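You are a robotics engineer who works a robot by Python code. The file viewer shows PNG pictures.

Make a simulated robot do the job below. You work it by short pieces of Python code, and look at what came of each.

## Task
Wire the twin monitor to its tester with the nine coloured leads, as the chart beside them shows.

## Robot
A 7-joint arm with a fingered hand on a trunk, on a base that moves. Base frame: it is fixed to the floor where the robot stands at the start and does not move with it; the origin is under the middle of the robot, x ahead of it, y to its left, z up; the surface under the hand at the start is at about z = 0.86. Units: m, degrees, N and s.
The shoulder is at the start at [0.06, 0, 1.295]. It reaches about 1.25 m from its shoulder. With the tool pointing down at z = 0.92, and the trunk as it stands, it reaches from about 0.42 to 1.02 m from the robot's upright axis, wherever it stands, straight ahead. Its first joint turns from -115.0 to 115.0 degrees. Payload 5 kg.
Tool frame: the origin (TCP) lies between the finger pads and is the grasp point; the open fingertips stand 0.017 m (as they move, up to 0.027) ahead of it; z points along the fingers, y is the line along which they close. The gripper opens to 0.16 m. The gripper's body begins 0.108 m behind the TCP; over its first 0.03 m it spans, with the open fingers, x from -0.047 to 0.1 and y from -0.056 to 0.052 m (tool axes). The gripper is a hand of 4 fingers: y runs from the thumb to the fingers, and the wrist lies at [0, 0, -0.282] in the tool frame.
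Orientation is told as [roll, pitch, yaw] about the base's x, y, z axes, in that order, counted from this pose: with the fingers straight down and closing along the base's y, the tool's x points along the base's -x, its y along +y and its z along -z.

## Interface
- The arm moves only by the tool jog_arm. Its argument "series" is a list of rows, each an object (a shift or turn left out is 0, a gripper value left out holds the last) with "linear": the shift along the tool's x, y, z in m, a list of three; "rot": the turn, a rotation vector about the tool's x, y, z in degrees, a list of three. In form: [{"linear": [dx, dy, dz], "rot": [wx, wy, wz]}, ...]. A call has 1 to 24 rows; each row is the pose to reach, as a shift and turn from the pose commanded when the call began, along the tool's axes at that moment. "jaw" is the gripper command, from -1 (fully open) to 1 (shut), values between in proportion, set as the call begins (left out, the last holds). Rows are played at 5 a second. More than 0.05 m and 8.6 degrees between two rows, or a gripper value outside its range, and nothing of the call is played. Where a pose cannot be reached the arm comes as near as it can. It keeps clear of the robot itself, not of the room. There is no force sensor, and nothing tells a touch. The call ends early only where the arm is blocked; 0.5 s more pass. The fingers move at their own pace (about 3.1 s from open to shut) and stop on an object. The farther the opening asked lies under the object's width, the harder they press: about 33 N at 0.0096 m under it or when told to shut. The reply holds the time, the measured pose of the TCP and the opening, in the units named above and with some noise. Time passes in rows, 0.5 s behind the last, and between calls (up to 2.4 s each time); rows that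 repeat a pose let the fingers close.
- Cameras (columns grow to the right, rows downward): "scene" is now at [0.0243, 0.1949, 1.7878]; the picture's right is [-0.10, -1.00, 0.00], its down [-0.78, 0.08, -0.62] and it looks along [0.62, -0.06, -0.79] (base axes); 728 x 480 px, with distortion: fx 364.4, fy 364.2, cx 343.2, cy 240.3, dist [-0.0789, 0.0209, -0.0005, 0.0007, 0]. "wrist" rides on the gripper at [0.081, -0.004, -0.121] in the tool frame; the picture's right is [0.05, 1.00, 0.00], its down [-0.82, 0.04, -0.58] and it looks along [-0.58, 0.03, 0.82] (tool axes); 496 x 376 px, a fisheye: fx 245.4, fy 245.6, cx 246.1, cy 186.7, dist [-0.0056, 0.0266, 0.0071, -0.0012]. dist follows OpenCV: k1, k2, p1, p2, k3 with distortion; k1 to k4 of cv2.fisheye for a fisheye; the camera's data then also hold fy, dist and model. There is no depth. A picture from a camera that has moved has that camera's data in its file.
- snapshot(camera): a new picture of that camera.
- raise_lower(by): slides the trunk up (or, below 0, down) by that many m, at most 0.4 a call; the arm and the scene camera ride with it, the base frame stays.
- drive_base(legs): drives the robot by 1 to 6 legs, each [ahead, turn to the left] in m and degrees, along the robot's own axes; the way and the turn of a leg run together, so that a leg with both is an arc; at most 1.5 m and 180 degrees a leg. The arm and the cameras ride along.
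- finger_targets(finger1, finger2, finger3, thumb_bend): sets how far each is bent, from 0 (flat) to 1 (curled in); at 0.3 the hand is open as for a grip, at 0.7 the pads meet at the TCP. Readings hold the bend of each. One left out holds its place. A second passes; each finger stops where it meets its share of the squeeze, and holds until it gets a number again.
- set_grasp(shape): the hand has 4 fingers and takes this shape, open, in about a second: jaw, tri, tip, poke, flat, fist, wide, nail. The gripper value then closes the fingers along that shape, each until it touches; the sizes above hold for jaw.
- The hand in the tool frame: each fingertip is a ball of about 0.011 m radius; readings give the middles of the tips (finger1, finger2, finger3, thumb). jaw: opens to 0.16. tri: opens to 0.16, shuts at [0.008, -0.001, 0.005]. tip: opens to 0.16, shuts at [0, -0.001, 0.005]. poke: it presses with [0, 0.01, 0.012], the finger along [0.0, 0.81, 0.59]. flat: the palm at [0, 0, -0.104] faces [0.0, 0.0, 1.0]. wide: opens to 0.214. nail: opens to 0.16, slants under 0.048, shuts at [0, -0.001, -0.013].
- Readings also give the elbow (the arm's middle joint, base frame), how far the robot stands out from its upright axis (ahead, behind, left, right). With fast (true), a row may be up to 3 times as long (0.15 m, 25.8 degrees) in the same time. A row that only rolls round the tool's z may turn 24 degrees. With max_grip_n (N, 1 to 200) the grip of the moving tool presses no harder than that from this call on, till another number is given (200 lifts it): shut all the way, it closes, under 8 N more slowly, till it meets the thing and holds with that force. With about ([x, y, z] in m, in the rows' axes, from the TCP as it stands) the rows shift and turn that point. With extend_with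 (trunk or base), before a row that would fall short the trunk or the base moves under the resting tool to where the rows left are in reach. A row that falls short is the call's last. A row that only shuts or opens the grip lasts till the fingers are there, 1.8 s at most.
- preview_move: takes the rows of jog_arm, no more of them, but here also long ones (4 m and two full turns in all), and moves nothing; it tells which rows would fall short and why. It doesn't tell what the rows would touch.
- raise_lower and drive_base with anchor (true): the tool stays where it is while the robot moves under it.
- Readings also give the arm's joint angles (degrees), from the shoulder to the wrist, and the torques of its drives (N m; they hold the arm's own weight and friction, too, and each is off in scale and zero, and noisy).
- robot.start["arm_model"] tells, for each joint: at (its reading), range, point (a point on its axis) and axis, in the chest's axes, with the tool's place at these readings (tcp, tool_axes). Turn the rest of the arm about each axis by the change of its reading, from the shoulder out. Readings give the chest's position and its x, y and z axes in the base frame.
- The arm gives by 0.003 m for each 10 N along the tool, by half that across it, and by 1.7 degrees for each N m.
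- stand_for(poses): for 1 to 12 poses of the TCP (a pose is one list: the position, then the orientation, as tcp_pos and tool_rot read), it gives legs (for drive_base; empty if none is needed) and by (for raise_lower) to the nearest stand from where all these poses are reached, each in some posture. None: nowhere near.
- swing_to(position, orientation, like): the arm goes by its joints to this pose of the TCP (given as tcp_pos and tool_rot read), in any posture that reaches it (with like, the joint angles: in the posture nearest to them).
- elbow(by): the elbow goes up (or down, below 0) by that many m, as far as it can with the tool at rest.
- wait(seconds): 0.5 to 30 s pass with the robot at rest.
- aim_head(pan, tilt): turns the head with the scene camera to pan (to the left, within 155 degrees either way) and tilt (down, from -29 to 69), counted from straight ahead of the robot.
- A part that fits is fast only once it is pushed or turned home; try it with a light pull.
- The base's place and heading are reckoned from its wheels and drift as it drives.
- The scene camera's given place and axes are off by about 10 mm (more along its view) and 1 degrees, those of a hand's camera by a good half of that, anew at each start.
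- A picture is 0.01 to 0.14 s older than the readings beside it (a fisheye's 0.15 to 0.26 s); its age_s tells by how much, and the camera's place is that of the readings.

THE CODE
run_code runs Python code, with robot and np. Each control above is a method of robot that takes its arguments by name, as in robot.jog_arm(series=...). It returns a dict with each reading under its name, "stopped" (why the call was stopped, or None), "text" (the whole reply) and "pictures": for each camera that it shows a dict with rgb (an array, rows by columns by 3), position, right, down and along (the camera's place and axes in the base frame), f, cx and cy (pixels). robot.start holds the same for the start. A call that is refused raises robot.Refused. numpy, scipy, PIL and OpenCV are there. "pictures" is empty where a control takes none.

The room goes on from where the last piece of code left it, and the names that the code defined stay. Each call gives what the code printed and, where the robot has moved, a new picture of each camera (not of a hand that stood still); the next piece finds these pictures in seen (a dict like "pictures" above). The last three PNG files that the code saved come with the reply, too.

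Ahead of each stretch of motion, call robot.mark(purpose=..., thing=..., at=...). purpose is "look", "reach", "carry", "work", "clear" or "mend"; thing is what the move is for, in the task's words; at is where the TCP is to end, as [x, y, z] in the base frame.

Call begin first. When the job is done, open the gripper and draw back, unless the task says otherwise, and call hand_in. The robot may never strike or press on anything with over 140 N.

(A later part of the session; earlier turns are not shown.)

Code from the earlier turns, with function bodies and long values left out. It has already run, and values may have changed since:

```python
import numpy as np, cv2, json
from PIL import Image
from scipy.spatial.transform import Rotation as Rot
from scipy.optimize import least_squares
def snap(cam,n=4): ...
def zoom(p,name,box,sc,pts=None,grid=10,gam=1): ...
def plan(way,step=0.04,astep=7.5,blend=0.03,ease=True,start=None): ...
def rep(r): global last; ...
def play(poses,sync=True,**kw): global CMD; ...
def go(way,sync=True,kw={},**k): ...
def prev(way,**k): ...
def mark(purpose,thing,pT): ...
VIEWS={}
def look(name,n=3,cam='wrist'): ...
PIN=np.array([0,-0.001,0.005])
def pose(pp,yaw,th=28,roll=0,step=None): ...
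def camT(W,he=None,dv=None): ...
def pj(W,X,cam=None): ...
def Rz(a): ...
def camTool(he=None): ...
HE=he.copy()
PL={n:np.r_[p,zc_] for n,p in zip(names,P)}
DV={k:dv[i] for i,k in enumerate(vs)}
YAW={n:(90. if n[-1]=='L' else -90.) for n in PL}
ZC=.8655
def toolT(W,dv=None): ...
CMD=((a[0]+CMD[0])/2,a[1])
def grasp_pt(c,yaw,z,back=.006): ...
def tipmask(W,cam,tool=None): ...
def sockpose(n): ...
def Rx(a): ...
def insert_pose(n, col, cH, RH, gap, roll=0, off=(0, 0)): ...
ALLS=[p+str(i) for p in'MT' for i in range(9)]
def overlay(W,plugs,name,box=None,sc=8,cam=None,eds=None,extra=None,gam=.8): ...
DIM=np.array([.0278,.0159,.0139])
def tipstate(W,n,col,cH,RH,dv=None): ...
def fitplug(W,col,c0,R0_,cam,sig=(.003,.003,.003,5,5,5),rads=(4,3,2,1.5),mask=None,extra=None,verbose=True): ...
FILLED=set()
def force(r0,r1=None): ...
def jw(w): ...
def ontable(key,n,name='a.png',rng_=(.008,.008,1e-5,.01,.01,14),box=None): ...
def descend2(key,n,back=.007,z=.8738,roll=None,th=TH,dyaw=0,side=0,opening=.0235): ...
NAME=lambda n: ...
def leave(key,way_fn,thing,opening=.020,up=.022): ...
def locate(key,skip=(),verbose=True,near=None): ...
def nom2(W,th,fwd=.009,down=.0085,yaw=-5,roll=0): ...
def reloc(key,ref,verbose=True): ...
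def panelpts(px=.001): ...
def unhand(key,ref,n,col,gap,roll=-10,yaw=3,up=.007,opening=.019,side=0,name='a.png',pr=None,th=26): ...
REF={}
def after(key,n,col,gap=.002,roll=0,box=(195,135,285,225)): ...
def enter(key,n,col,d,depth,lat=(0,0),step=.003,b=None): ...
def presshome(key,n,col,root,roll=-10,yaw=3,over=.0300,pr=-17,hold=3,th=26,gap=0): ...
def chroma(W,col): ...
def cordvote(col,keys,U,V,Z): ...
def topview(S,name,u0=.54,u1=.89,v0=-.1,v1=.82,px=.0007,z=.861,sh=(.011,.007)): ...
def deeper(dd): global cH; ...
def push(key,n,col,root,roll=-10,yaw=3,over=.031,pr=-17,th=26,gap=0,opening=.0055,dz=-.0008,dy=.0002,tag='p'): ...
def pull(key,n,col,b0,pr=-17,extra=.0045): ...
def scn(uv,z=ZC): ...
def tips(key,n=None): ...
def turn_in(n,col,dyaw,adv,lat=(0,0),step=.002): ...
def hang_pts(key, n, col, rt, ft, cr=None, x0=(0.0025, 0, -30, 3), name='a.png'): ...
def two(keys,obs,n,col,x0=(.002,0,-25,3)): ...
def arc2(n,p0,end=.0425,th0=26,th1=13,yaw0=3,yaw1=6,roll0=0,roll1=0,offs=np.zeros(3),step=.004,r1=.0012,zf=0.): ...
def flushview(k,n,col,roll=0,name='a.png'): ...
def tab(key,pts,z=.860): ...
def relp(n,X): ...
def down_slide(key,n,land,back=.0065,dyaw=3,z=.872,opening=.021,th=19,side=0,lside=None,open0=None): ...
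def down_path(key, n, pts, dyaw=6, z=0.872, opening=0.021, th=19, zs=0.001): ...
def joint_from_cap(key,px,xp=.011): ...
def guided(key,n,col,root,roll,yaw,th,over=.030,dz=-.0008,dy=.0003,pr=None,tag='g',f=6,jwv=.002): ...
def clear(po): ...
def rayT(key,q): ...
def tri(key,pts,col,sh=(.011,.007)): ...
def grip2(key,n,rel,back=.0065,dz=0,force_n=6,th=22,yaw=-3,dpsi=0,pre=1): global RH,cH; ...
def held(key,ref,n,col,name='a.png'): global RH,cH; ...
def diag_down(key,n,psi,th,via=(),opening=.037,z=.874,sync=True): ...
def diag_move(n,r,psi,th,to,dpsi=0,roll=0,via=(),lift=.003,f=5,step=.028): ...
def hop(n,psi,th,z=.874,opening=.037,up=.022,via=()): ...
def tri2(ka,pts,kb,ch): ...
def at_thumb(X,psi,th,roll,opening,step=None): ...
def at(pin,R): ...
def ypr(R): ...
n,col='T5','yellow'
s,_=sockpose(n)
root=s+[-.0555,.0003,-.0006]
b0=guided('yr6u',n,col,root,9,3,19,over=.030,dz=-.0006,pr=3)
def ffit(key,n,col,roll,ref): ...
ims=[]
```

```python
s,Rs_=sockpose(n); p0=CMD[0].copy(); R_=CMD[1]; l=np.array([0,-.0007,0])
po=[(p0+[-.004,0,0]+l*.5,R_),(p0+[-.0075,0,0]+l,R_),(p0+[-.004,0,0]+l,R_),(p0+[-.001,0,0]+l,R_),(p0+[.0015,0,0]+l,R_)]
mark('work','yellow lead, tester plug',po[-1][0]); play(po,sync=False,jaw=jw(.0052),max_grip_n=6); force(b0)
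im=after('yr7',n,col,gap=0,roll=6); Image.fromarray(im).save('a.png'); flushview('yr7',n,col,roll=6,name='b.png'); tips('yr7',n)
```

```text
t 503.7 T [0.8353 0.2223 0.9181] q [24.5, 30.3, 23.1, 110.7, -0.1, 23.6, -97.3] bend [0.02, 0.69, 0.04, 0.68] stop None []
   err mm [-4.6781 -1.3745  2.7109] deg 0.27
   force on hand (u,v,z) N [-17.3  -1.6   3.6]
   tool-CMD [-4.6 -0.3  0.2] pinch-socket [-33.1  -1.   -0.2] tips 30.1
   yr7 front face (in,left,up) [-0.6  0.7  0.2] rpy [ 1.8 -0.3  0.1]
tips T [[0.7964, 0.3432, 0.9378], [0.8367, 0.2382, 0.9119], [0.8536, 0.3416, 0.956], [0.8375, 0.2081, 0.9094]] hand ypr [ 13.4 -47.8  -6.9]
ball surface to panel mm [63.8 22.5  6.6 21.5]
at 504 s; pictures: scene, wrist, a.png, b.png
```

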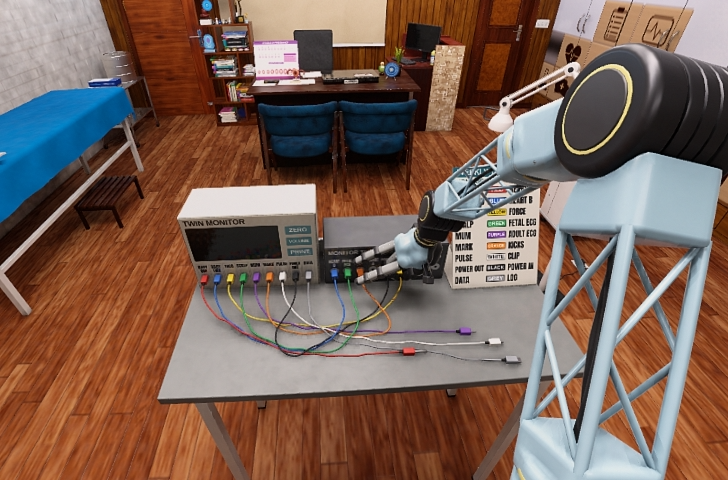

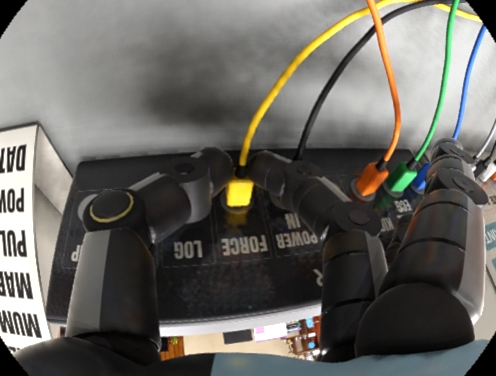

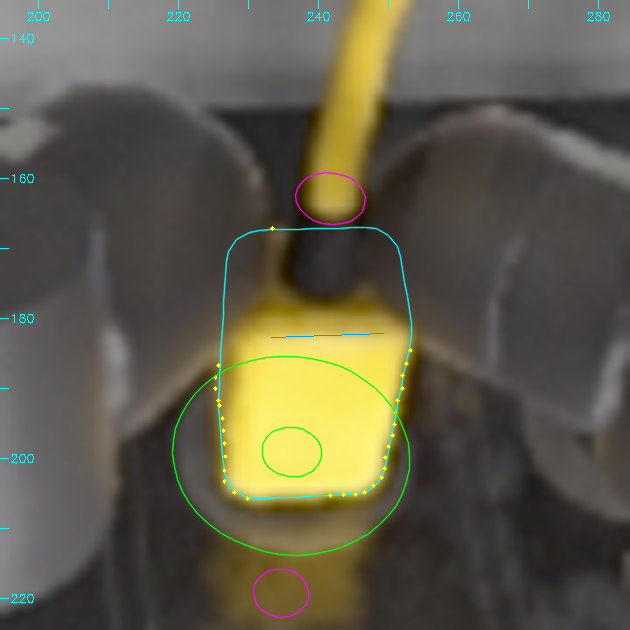

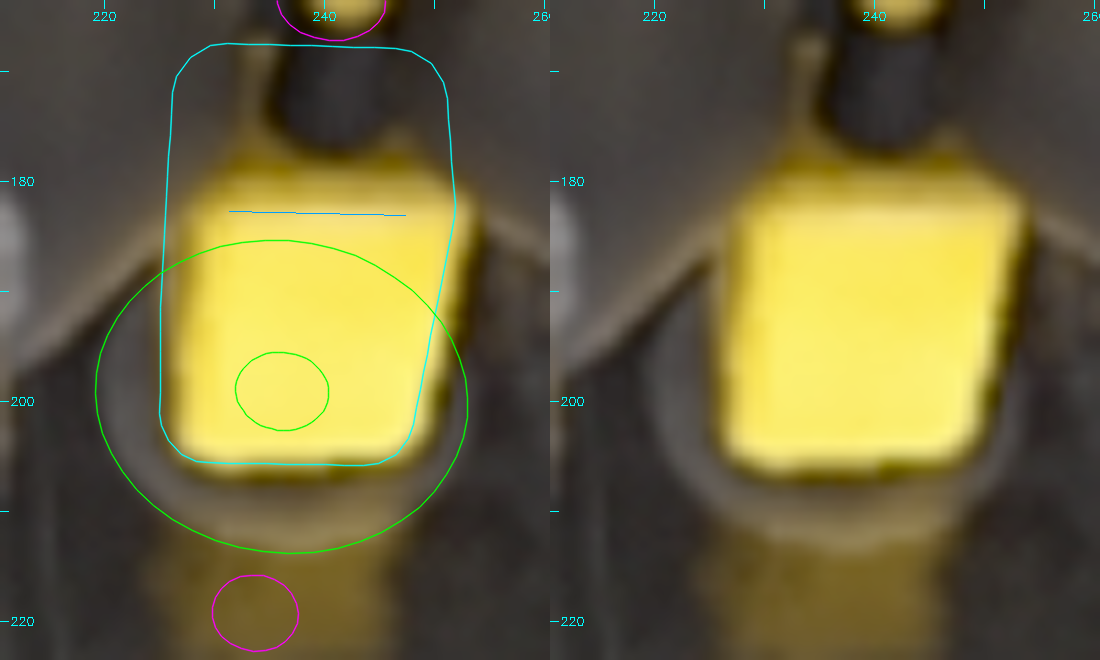

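```python
for k,W in VIEWS.items():
    if 'ff' in W:
        a=toolT(W,DV[k]); pin=a[0]+a[1]@PIN; nn=min(ALLS,key=lambda m:abs(sockpose(m)[0][1]-pin[1])); T=W['rd']['fingertips']
        print(k,nn,(W['ff']*1000).round(1),'pinch',((pin-sockpose(nn)[0])*1000).round(1),'tips',round((T[1][1]-T[3][1])*1000,1))
for nn in ['T0','T2','T4','T5','T6','T8']: print(nn,sockpose(nn)[0])
S=snap('scene',8); zoom(S,'c.png',(320,250,460,310),10,gam=.8)
```

```text
p24up M4 [0.2 0.2 0. ] pinch [-36.7   1.    0.4] tips 23.3
p24upq M4 [-0.4 -0.1  0.1] pinch [-38.5   0.1  -0.4] tips 23.3
b6up M1 [-10.6   0.4   0.3] pinch [-48.8   0.6  -0.9] tips 24.5
b7 M1 [0.5 0.1 0.2] pinch [-37.5   0.3  -0.4] tips 24.5
b7q M1 [ 1.  -0.5  0.2] pinch [-39.3  -1.1  -0.1] tips 24.5
g6up M3 [ 2.8  0.7 -0. ] pinch [-43.2   0.7  -0.2] tips 22.0
g8p M3 [ 0.4 -0.1  0.2] pinch [-36.9   0.1  -1.2] tips 25.4
g8pq M3 [ 0.6 -0.1  0.1] pinch [-40.2  -0.2  -0.9] tips 25.4
kr8 T4 [-8.6 -0.3 -0.1] pinch [-44.6  -1.   -1.6] tips 24.5
kr9 T4 [-5.3  1.   0. ] pinch [-42.2   0.1   1.6] tips 24.5
kr10 T4 [-1.4  0.5 -0.1] pinch [-37.8  -0.6   0.7] tips 24.5
kr11 T4 [-0.5  0.5  0. ] pinch [-32.5  -0.7   0.9] tips 30.7
kr11q T4 [-0.4  3.   0. ] pinch [-38.7   0.5   0.3] tips 25.1
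br6up T0 [0.7 0.5 0.1] pinch [-33.    0.    0.6] tips 28.1
br6upq T0 [0.8 0.1 0. ] pinch [-36.8   0.3   1.1] tips 24.0
gr7up T1 [-5.7  1.1  0. ] pinch [-36.1   0.4  -1.9] tips 31.9
gr8g T1 [ 1.8  0.9 -0.1] pinch [-36.4  -0.7  -1.6] tips 24.1
gr8gq T1 [ 1.6  0.7 -0.1] pinch [-37.9  -0.1  -1.3] tips 23.7
y8ug M2 [ 0.8 -0.4  0.2] pinch [-36.1  -0.2  -0.1] tips 25.6
y8ugq M2 [ 0.8 -0.5  0.2] pinch [-37.3  -0.5   0.1] tips 24.1
y9 M2 [ 0.7 -0.5  0.2] pinch [-38.2  -0.3  -0.2] tips 24.1
r6ug M0 [-0.6  0.   0.3] pinch [-37.    0.7  -1.2] tips 25.2
r7 M0 [-0.7  0.   0.3] pinch [-36.8   0.9  -0.8] tips 25.2
r7q M0 [-0.2  0.1  0.2] pinch [-37.7   0.1  -0.4] tips 24.3
o13ug T2 [1.1 0.2 0.2] pinch [-36.1  -1.   -0.7] tips 24.5
o13ugq T2 [1.4 0.3 0.1] pinch [-37.6  -0.6  -0.4] tips 24.5
yr6ug T5 [-0.5  1.  -0.2] pinch [-37.8   0.6   0. ] tips 26.0
yr7 T5 [-0.6  0.7  0.2] pinch [-33.1  -1.   -0.2] tips 30.1
T0 [0.8718 0.4043 0.911 ]
T2 [0.8711 0.3322 0.911 ]
T4 [0.8704 0.2602 0.911 ]
T5 [0.8701 0.2242 0.911 ]
T6 [0.8698 0.1882 0.911 ]
T8 [0.8691 0.1162 0.911 ]
at 504 s; pictures: c.png
```

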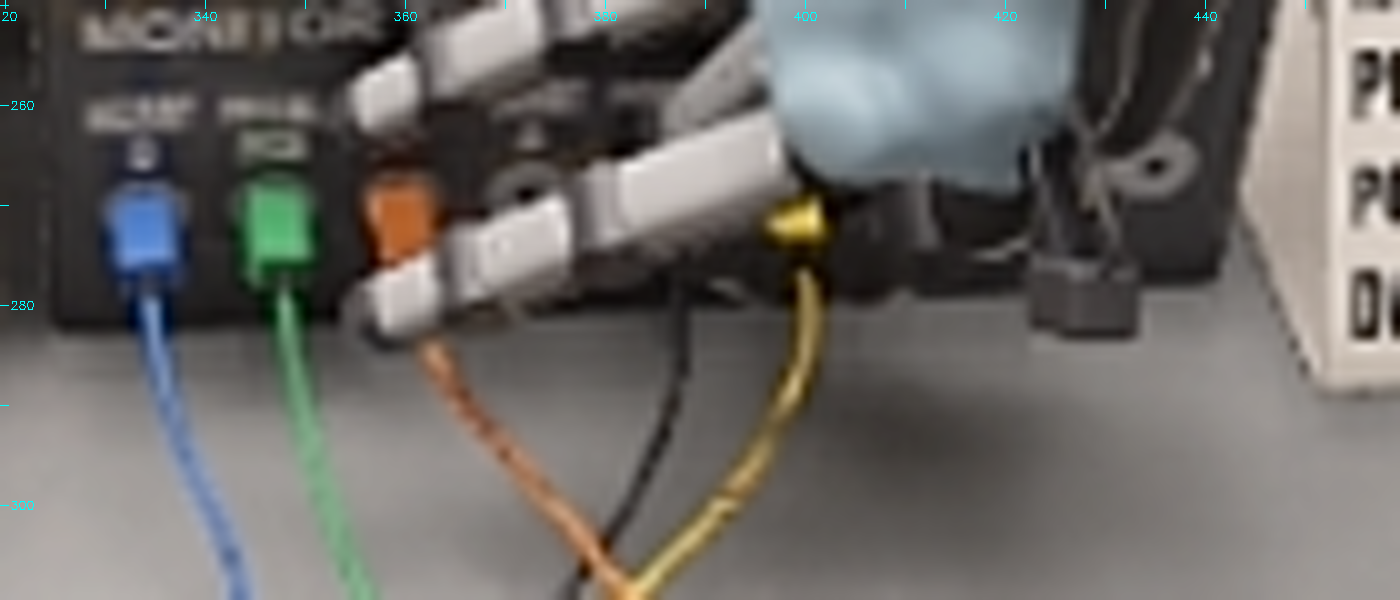

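```python
pull('yr7',n,col,b0,pr=3,extra=.008)
```

```text
t 505.0 T [0.8309 0.2246 0.9183] q [25.0, 29.5, 23.5, 112.1, 0.2, 22.4, -97.4] bend [0.24, 0.7, 0.25, 0.69] stop None []
   err mm [3.5578 0.9874 2.9109] deg 0.27
   force on hand (u,v,z) N [10.8  0.2 -2.2]
   tool-CMD [3.  0.7 0.5] pinch-socket [-38.1  -0.    0.1] tips 25.9
   yr7q front face (in,left,up) [ 0.1  0.6 -0.1] rpy [ 6.5  0.4 -0.8]
at 505 s; pictures: scene, wrist, a.png
```

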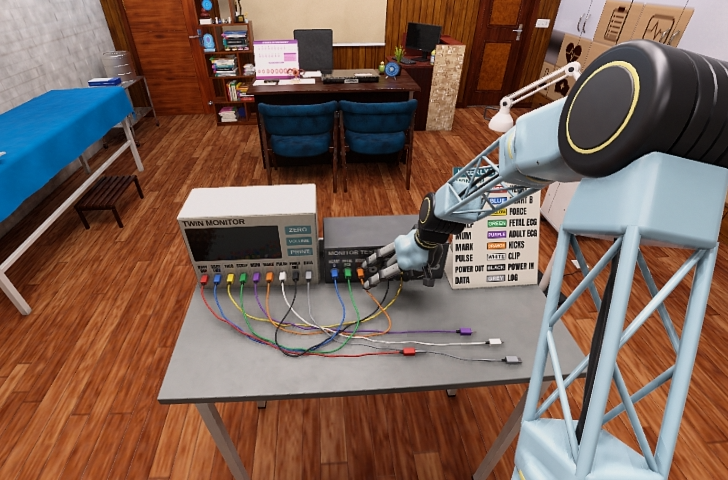

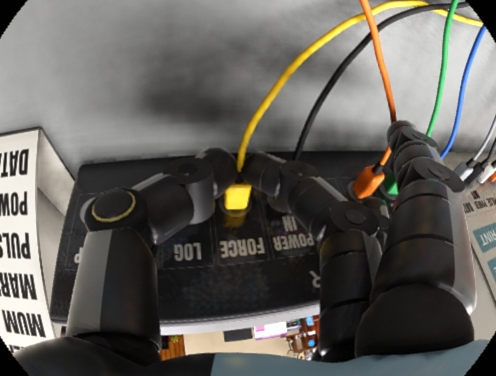

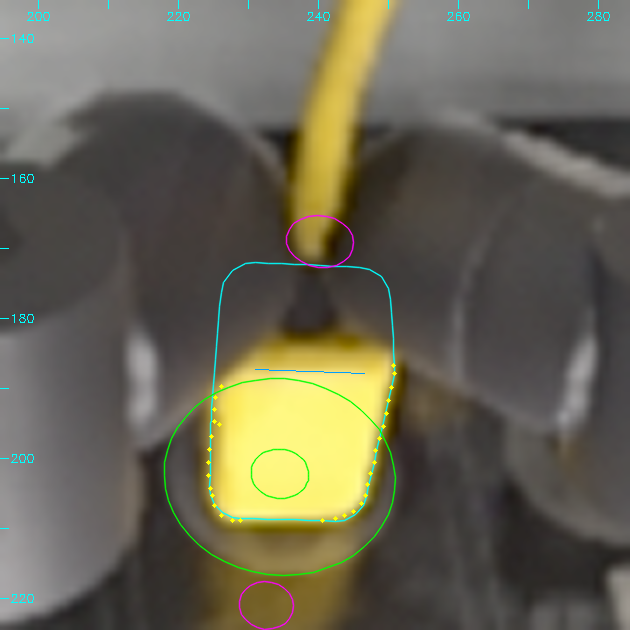

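```python
FILLED.add('T5'); PL['greyR']=np.array([.581,.005,ZC]); YAW['greyR']=-91
g=grasp_pt(PL['greyR'],-91,.8915,.009)
WAY=[pose([.790,.200,.948],-6,18,6),pose([.690,.11,.94],-45,17,2),pose([.590,.025,.915],-80,16,0,step=.035),pose(g,-84,16,0,step=.015)]
w=[(CMD[0]+[0,0,.022],CMD[1],.012)]+WAY; clear(plan(w)); prev(w)
print([k for k in VIEWS if 'grey' in k or k.startswith('e')])
```

```text
panel clearance mm [ 13  13  19  30  36  41  46  52  60  71  84  99  89 105 114 116 117] 
lowest [0.9   0.91  0.922 0.932 0.934 0.932 0.931 0.93  0.929 0.925 0.92  0.915 0.91  0.904 0.894 0.883 0.88 ]
17 rows
every row is in reach
fingertips at the last pose, as now bent (base frame): [[0.634, -0.242, 0.887], [0.542, -0.241, 0.893], [0.614, -0.296, 0.904], [0.519, -0.232, 0.895]]
['e1', 'greyRdd', 'greyRdm']
at 505 s; pictures: scene, wrist
```

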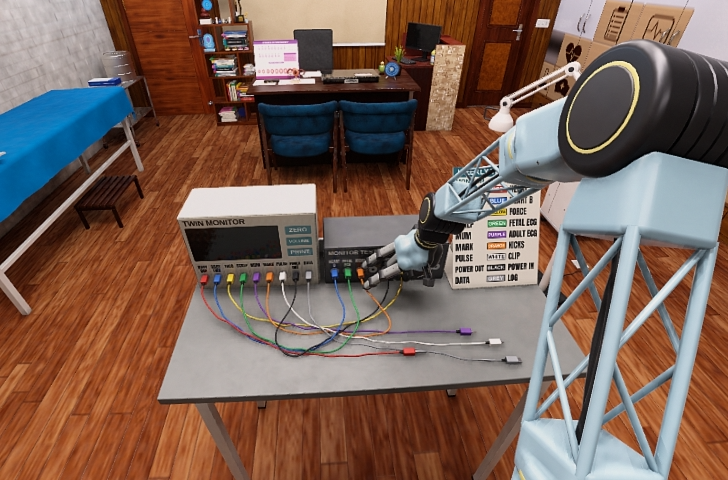

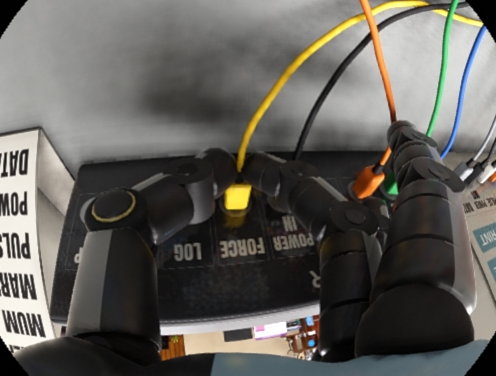

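```python
leave('yr7q',WAY,NAME('greyR'),opening=.020)
W=look('gy1',n=6); DV['gy1']=np.zeros(6); ontable('gy1','greyR',rng_=(.008,.008,1e-5,.01,.01,10)); tips('gy1')
zoom(W,'b.png',(190,105,290,205),10,gam=1.2)
```

```text
18 rows
t 509.1 T [0.581  0.0152 0.8978] q [-4.8, 18.9, -26.6, 133.1, -15.7, 23.4, -11.5] bend [0.01, 0.65, 0.01, 0.65] stop None []
   err mm [-1.0522 -0.2866  1.4937] deg 0.28
fit grey n 35 res 0.38 d mm [ 0.3 -0.8 -0.5] deg [ 1.1  0.1 -7.2] tip sd [0.6 0.6 0.8]
   greyR [ 0.5796 -0.0055  0.8644] -98.9 pinch [0.5809 0.0138 0.8923] tool-CMD [-0.3 -0.2  0.8] 0.25
tips T [[0.7026, 0.0616, 0.903], [0.6024, 0.0152, 0.8912], [0.7087, 0.0034, 0.9202], [0.5589, 0.0118, 0.8928]] hand ypr [  0.3 -46.2 -84.2]
at 509 s; pictures: scene, wrist, a.png, b.png
```

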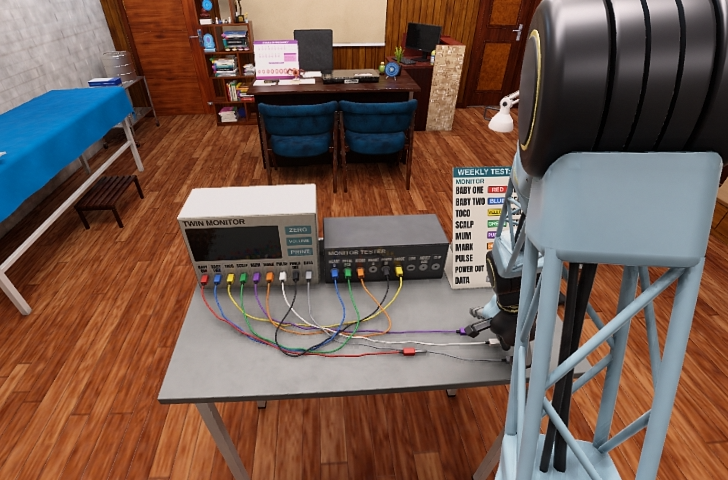

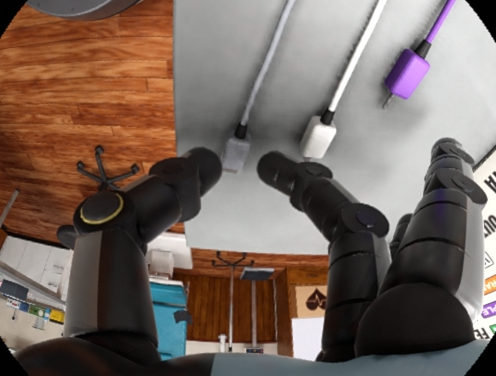

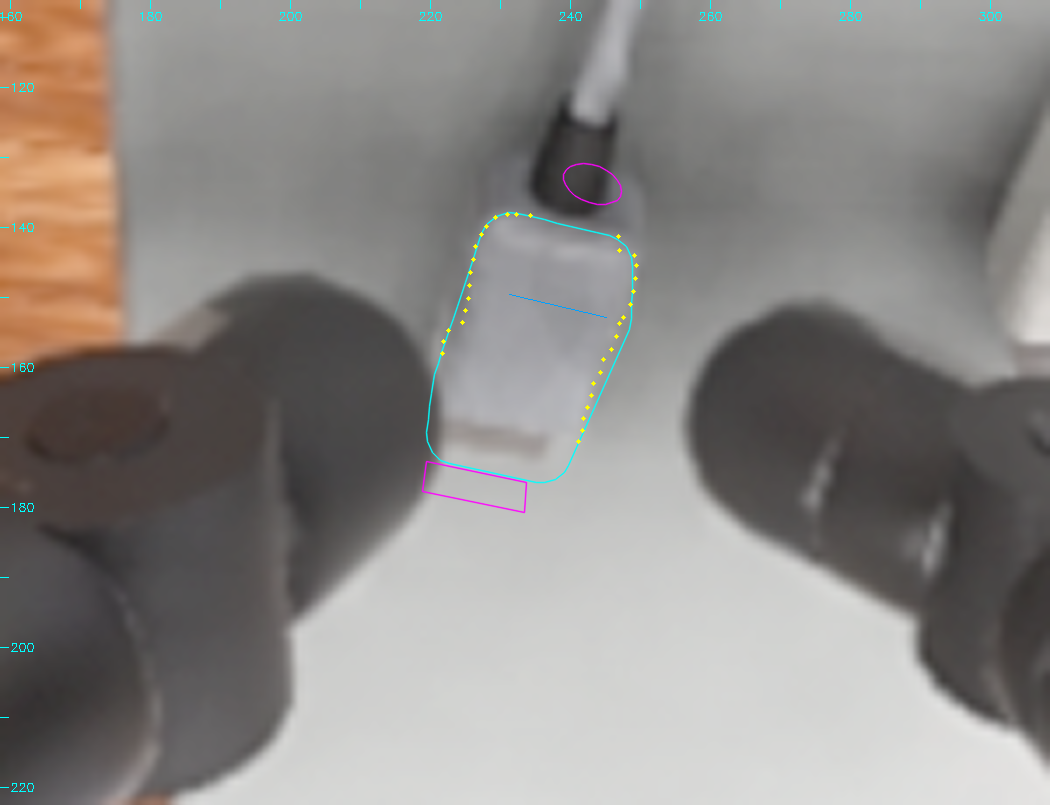

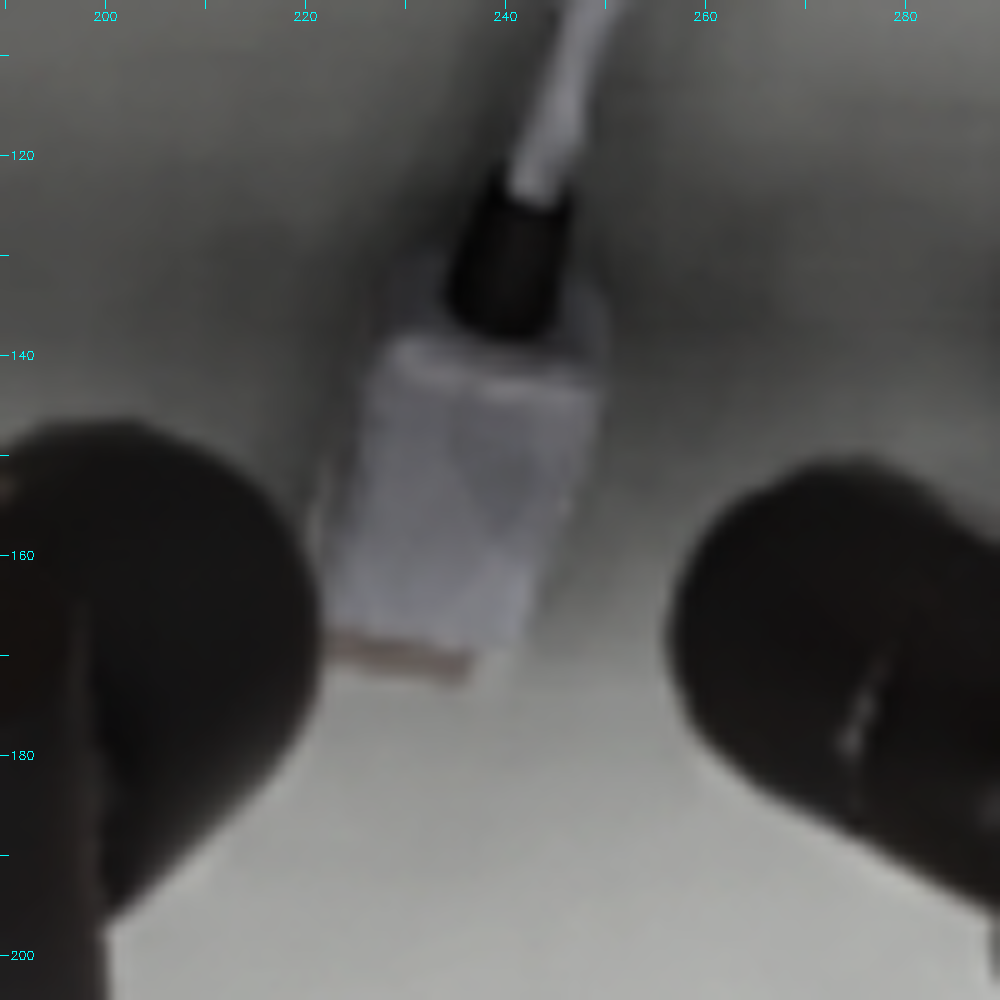

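```python
FE={'rt':[-.0132,0,.0062],'ft':[.0132,0,.0066],'ftl':[.0130,.0072,.0064],'ftr':[.0130,-.0072,.0064],'rtl':[-.0130,.0074,.0060],'rtr':[-.0130,-.0074,.0060],
    'pl':[.0229,.006,.00225],'pr':[.0229,-.006,.00225],'pm':[.0229,0,.00225],'root':[-.024,0,.001],'rbl':[-.0132,.0070,-.0062],'rbr':[-.0132,-.0070,-.0062]}
def ptfit(W,cam,obs,c0,R0_,sig):
    sg=np.r_[sig[:3],np.radians(sig[3:])]
    def P(x): return c0+R0_@x[:3],R0_@Rot.from_rotvec(x[3:]).as_matrix()
    def F(x):
        c,R=P(x); return np.concatenate([(pj(W,c+R@FE[k],cam)[0]-q[:2])/(q[2] if len(q)>2 else .5) for k,q in obs.items()]+[x/sg])
    z=least_squares(F,np.zeros(6),x_scale=sg); print('   res',z.fun.round(1)); return P(z.x)
def man_table(key,n,obs,box=(190,105,290,205)):
    W=VIEWS[key]; cam=camT(W,HE,DV[key]); c,R=ptfit(W,cam,obs,np.r_[PL[n][:2],ZC],Rz(YAW[n]),(.01,.01,.0004,.5,.5,10))
    PL[n]=c; YAW[n]=np.degrees(np.arctan2(R[1,0],R[0,0])); a=toolT(W,DV[key]); rel=Rz(YAW[n]).T@(c-a[0]-a[1]@PIN)
    print('  ',n,c,round(YAW[n],1),'plug from pinch',(rel*1000).round(1)); overlay(W,[(n[:-1],c,R)],'a.png',box,10,cam,[],gam=1); return rel
man_table('gy1','greyR',{'rt':(238.3,141.5),'ftl':(241.2,169.5),'pl':(236.3,173.2),'root':(243,123,1.2),'rtl':(249,143.5,.8),'rtr':(227.3,139.8,.8)})
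```

```text
   res [ 0.3 -0.3 -0.9 -0.1  0.6  0.7 -0.7  0.6  0.6 -0.3 -0.1 -0.4 -0.9 -0.2 -0.1 -0.1  0.4  0.4]
   greyR [0.5793 0.0036 0.8648] -94.9 plug from pinch [ 10.2  -0.7 -27.4]
at 509 s; pictures: a.png
```

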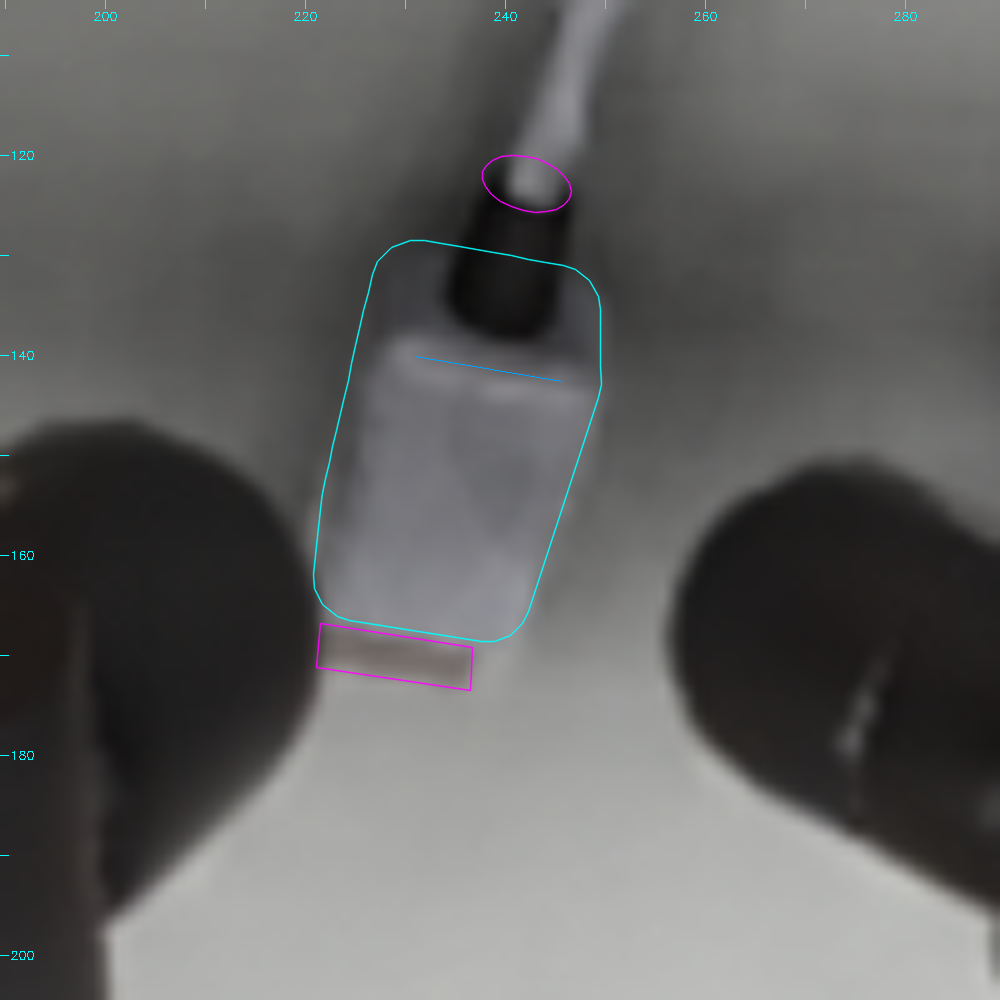

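```python
descend2('gy1','greyR',dyaw=7.5,back=.009,z=.872,opening=.022,th=16,roll=1)
W=look('gy1d',n=6); DV['gy1d']=np.zeros(6); cam=camT(W,HE,DV['gy1d']); overlay(W,[('grey',PL['greyR'],Rz(YAW['greyR']))],'a.png',(190,120,290,210),10,cam,[],gam=1); tips('gy1d')
zoom(W,'b.png',(190,120,290,210),10,gam=.9)
```

```text
t 510.5 T [0.5804 0.0152 0.8799] q [-4.7, 21.3, -26.7, 133.2, -14.4, 21.5, -9.2] bend [0.01, 0.65, 0.01, 0.64] stop None []
   err mm [-0.5228  1.1463  3.077 ] deg 0.47
   force on hand (u,v,z) N [-1.8 -2.2  5.8]
tips T [[0.7048, 0.0544, 0.8867], [0.6037, 0.0137, 0.8734], [0.7075, -0.0041, 0.9038], [0.5586, 0.0128, 0.8752]] hand ypr [  0.9 -46.1 -87.9]
at 511 s; pictures: scene, wrist, a.png, b.png
```

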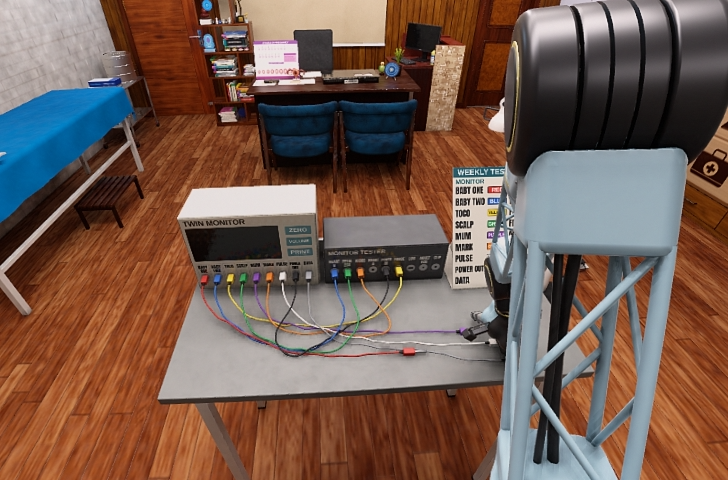

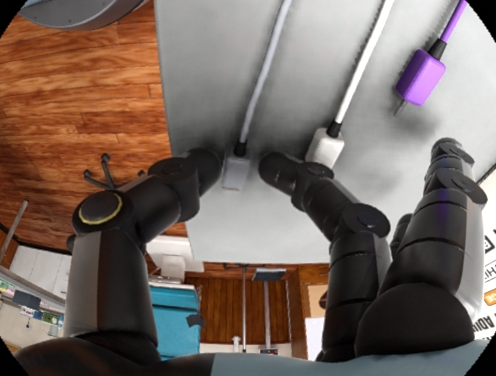

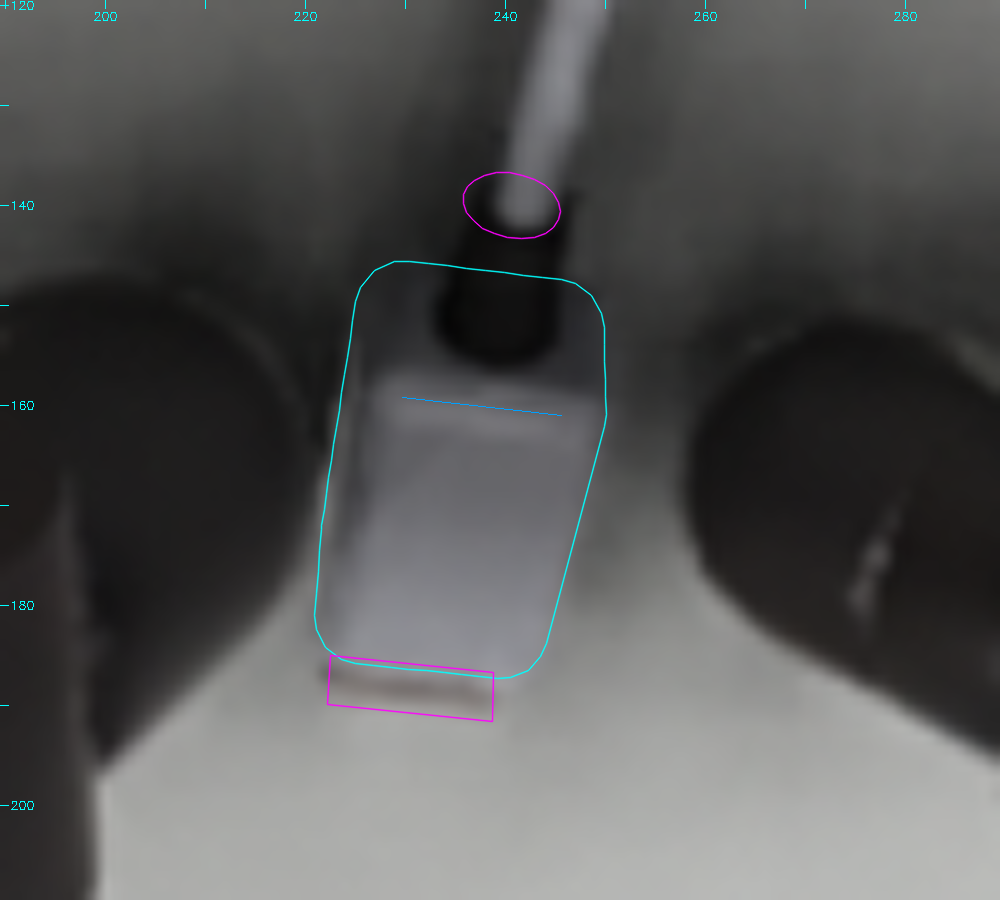

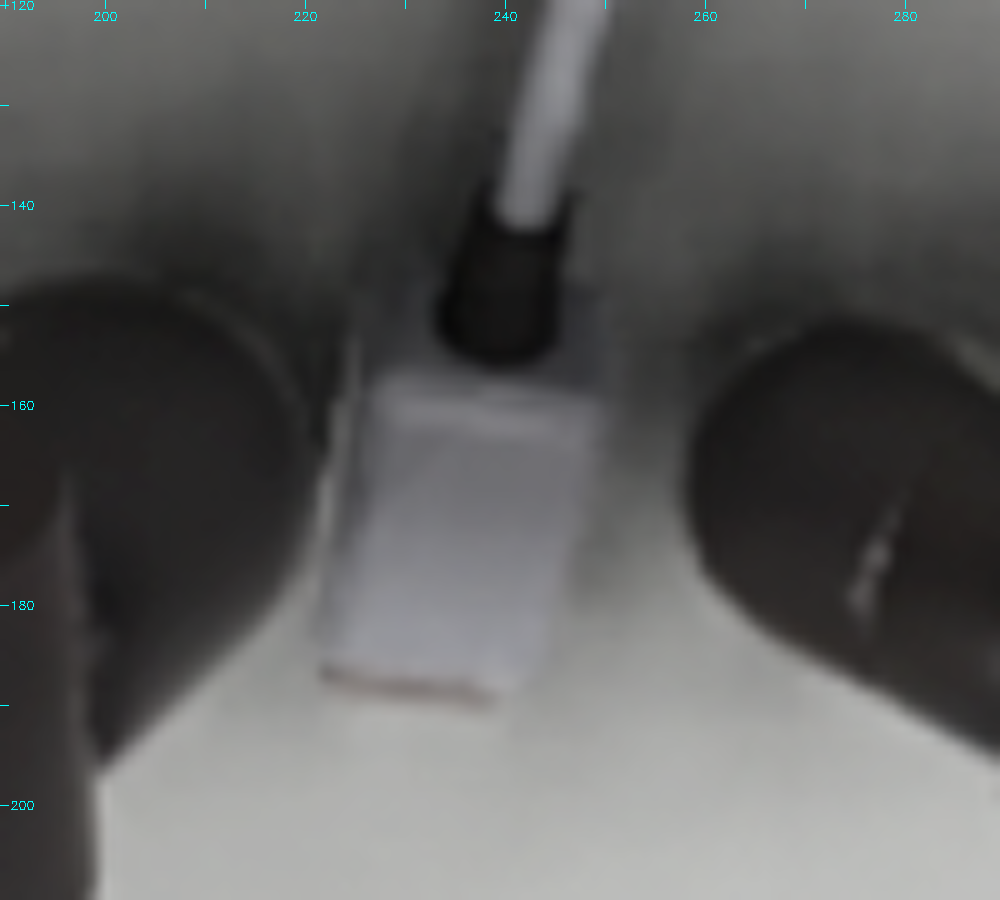

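```python
rel=man_table('gy1d','greyR',{'rt':(238,160.2),'ftl':(242,188.3),'pl':(238.8,190.7,.8),'pr':(221.7,188.3,.8),'root':(241.8,140,1.2),'rtl':(249.5,162,.8),'rtr':(226.5,159,.8)},box=(190,120,290,210))
cG=PL['greyR'].copy(); RG=Rz(YAW['greyR'])
mv=RG@np.array([rel[0]-.009,rel[1],0])+[0,0,-.0002]; print(mv*1000); b0=last; p1=CMD[0]+mv
mark('reach',NAME('greyR'),p1); play([(p1,CMD[1])]*4,sync=False,jaw=jw(.006),max_grip_n=6); force(b0)
W=look('gy2',n=6); DV['gy2']=np.zeros(6); print(last['fingertips'])
cH,RH=nom2(W,16,fwd=.009,yaw=-7,down=.009); overlay(W,[('grey',cH,RH)],'a.png',(190,120,290,210),10,camTool(),[],gam=.9); zoom(W,'b.png',(190,120,290,210),10,gam=.8)
```

```text
res [ 0.3 -0.2  0.3 -0.7 -0.8  0.9 -0.   1.5 -0.3  0.9  0.8 -0.4 -0.8 -0.6 -0.  -0.  -0.2  0.2  0.7 -0.1]
   greyR [0.5793 0.0038 0.8648] -96.0 plug from pinch [  9.8  -0.4 -10.1]
[-0.4458 -0.7494 -0.2   ]
t 512.4 T [0.5789 0.0143 0.8811] q [-5.0, 21.2, -27.1, 133.4, -14.5, 21.4, -8.6] bend [0.23, 0.68, 0.22, 0.66] stop None []
   err mm [-1.5683  1.0736  4.477 ] deg 0.56
   force on hand (u,v,z) N [-1.7  1.6 -0.4]
[[0.0302, 0.0989, 0.0023], [0.0002, 0.0148, 0.0057], [-0.0298, 0.0997, 0.0026], [-0.0002, -0.0202, 0.0044]]
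at 512 s; pictures: scene, wrist, a.png, b.png
```

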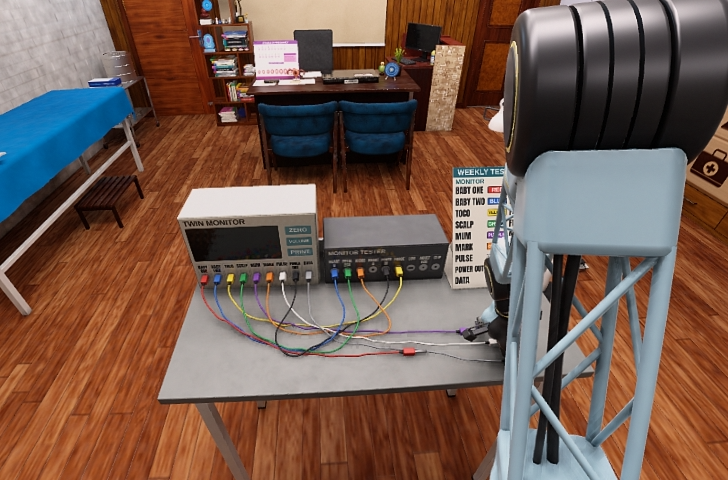

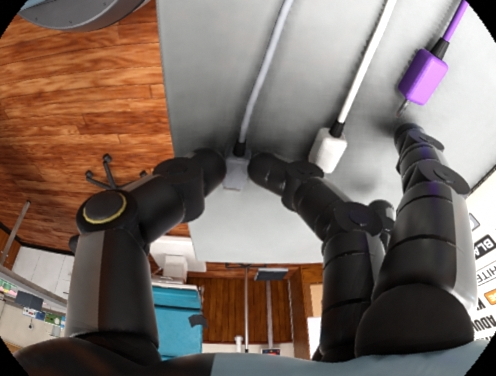

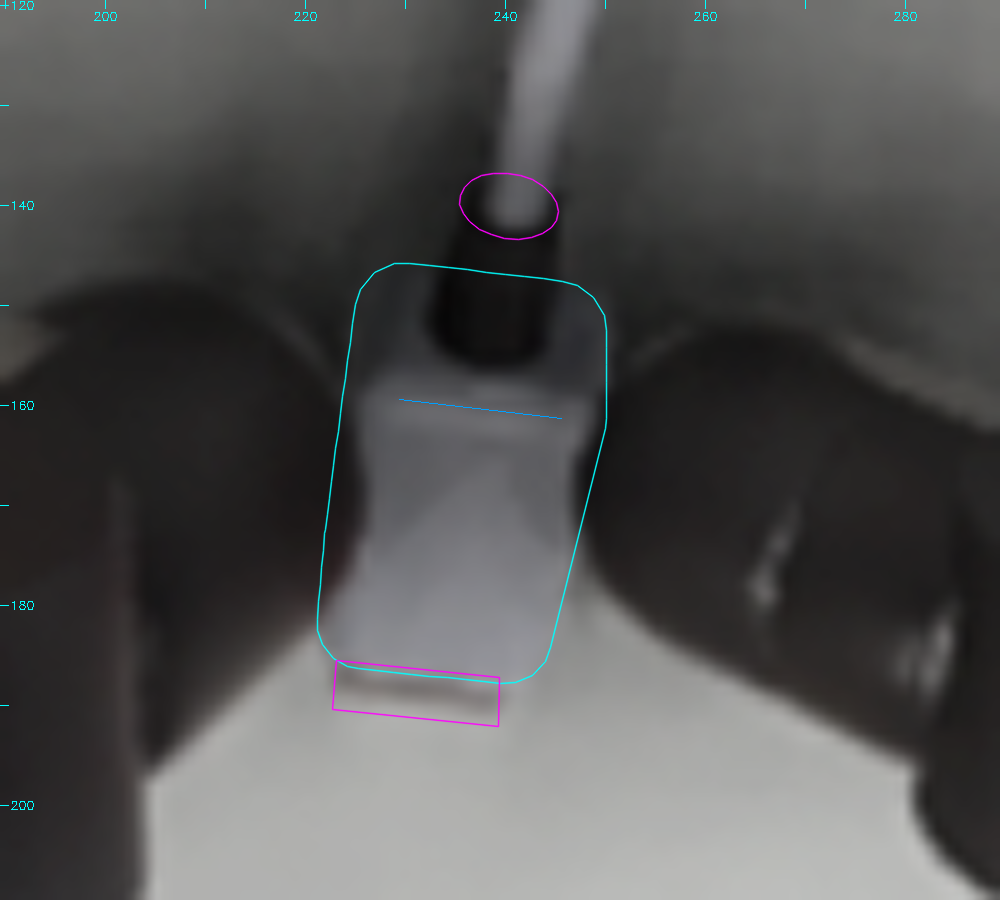

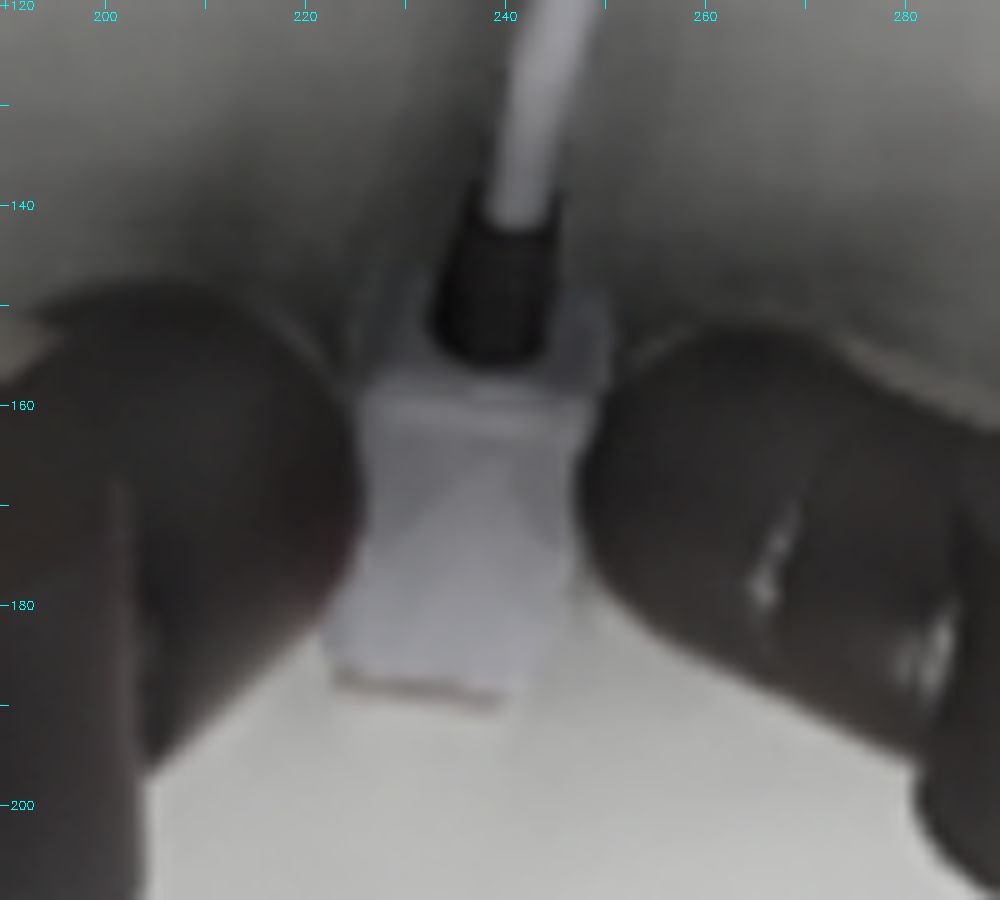

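```python
TH=16; n,col='T6','grey'
tgt=insert_pose(n,col,cH,RH,.006,roll=0); print(tgt[0]+tgt[1]@PIN,ypr(tgt[1]))
way=[(CMD[0]+[0,0,.010],CMD[1],.005),pose([.590,.028,.915],-83,16,2,step=.015),pose([.660,.075,.955],-52,16,4),pose([.745,.135,.945],-15,16,4),pose([.795,.178,.926],5,16,3,step=.025),(tgt[0]+[-.012,-.001,.002],tgt[1],.018),(tgt[0],tgt[1],.008)]
clear(plan(way)); prev(way)
```

```text
[0.8318 0.1892 0.92  ] [ 6.5 16.   0. ]
panel clearance mm [116 116 117 116 114 105  92 103  92  82  74  68  63  60  57  53  49  39  27  20  17] 
lowest [0.862 0.866 0.874 0.886 0.898 0.909 0.919 0.928 0.937 0.941 0.939 0.937 0.935 0.933 0.929 0.922 0.916 0.912 0.91  0.908 0.908]
21 rows
every row is in reach
fingertips at the last pose, as now bent (base frame): [[0.838, -0.083, 0.915], [0.838, -0.172, 0.92], [0.893, -0.101, 0.931], [0.826, -0.205, 0.922]]
at 512 s; pictures: scene, wrist
```

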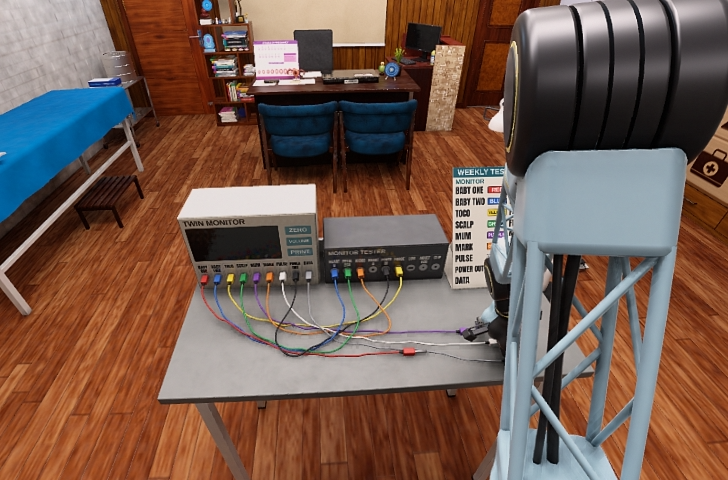

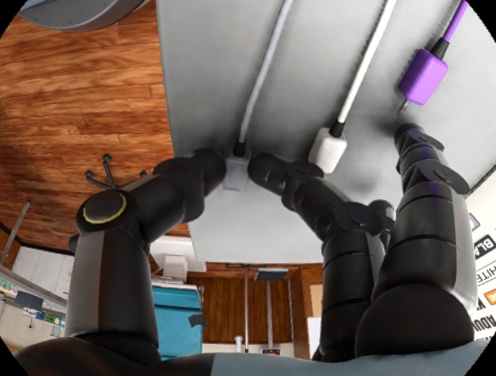

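```python
b=last; mark('carry','grey lead, tester plug',way[-1][0]); go(way,sync=False); force(b)
W=look('gy3',n=8); locate('gy3'); REF[n]='gy3'; cam=camT(W,HE,DV['gy3'])
overlay(W,[('grey',cH,RH)],'a.png',(200,130,280,220),11,camTool(),[],extra=(cam,[n]),gam=.7); zoom(W,'b.png',(200,130,280,220),11,gam=.7); tips('gy3',n); tipstate(W,n,col,cH,RH,DV['gy3'])
```

```text
t 517.1 T [0.8305 0.1904 0.9253] q [16.2, 28.1, 13.0, 109.6, -5.6, 27.2, -97.0] bend [0.16, 0.67, 0.16, 0.66] stop None []
   err mm [0.2257 0.3279 0.5403] deg 0.32
   force on hand (u,v,z) N [  6.2  -2.  -15.7]
locate ['T6'] dv [-0.3 -0.5 -0.5 -1.2  2.  -1.4] res px 0.05
tips T [[0.7893, 0.2953, 0.9195], [0.8305, 0.2069, 0.9178], [0.8458, 0.3006, 0.9357], [0.834, 0.1708, 0.9202]] hand ypr [  0.4 -45.9   6.1]
ball surface to panel mm [70.5 28.5 14.  24.6]
tip - socket (in,left,up) mm [-6.   0.7 -0.4] roll,pitch,yaw [ 0.2  0.1 -0.1] body gap 15.0
at 517 s; pictures: scene, wrist, a.png, b.png
```

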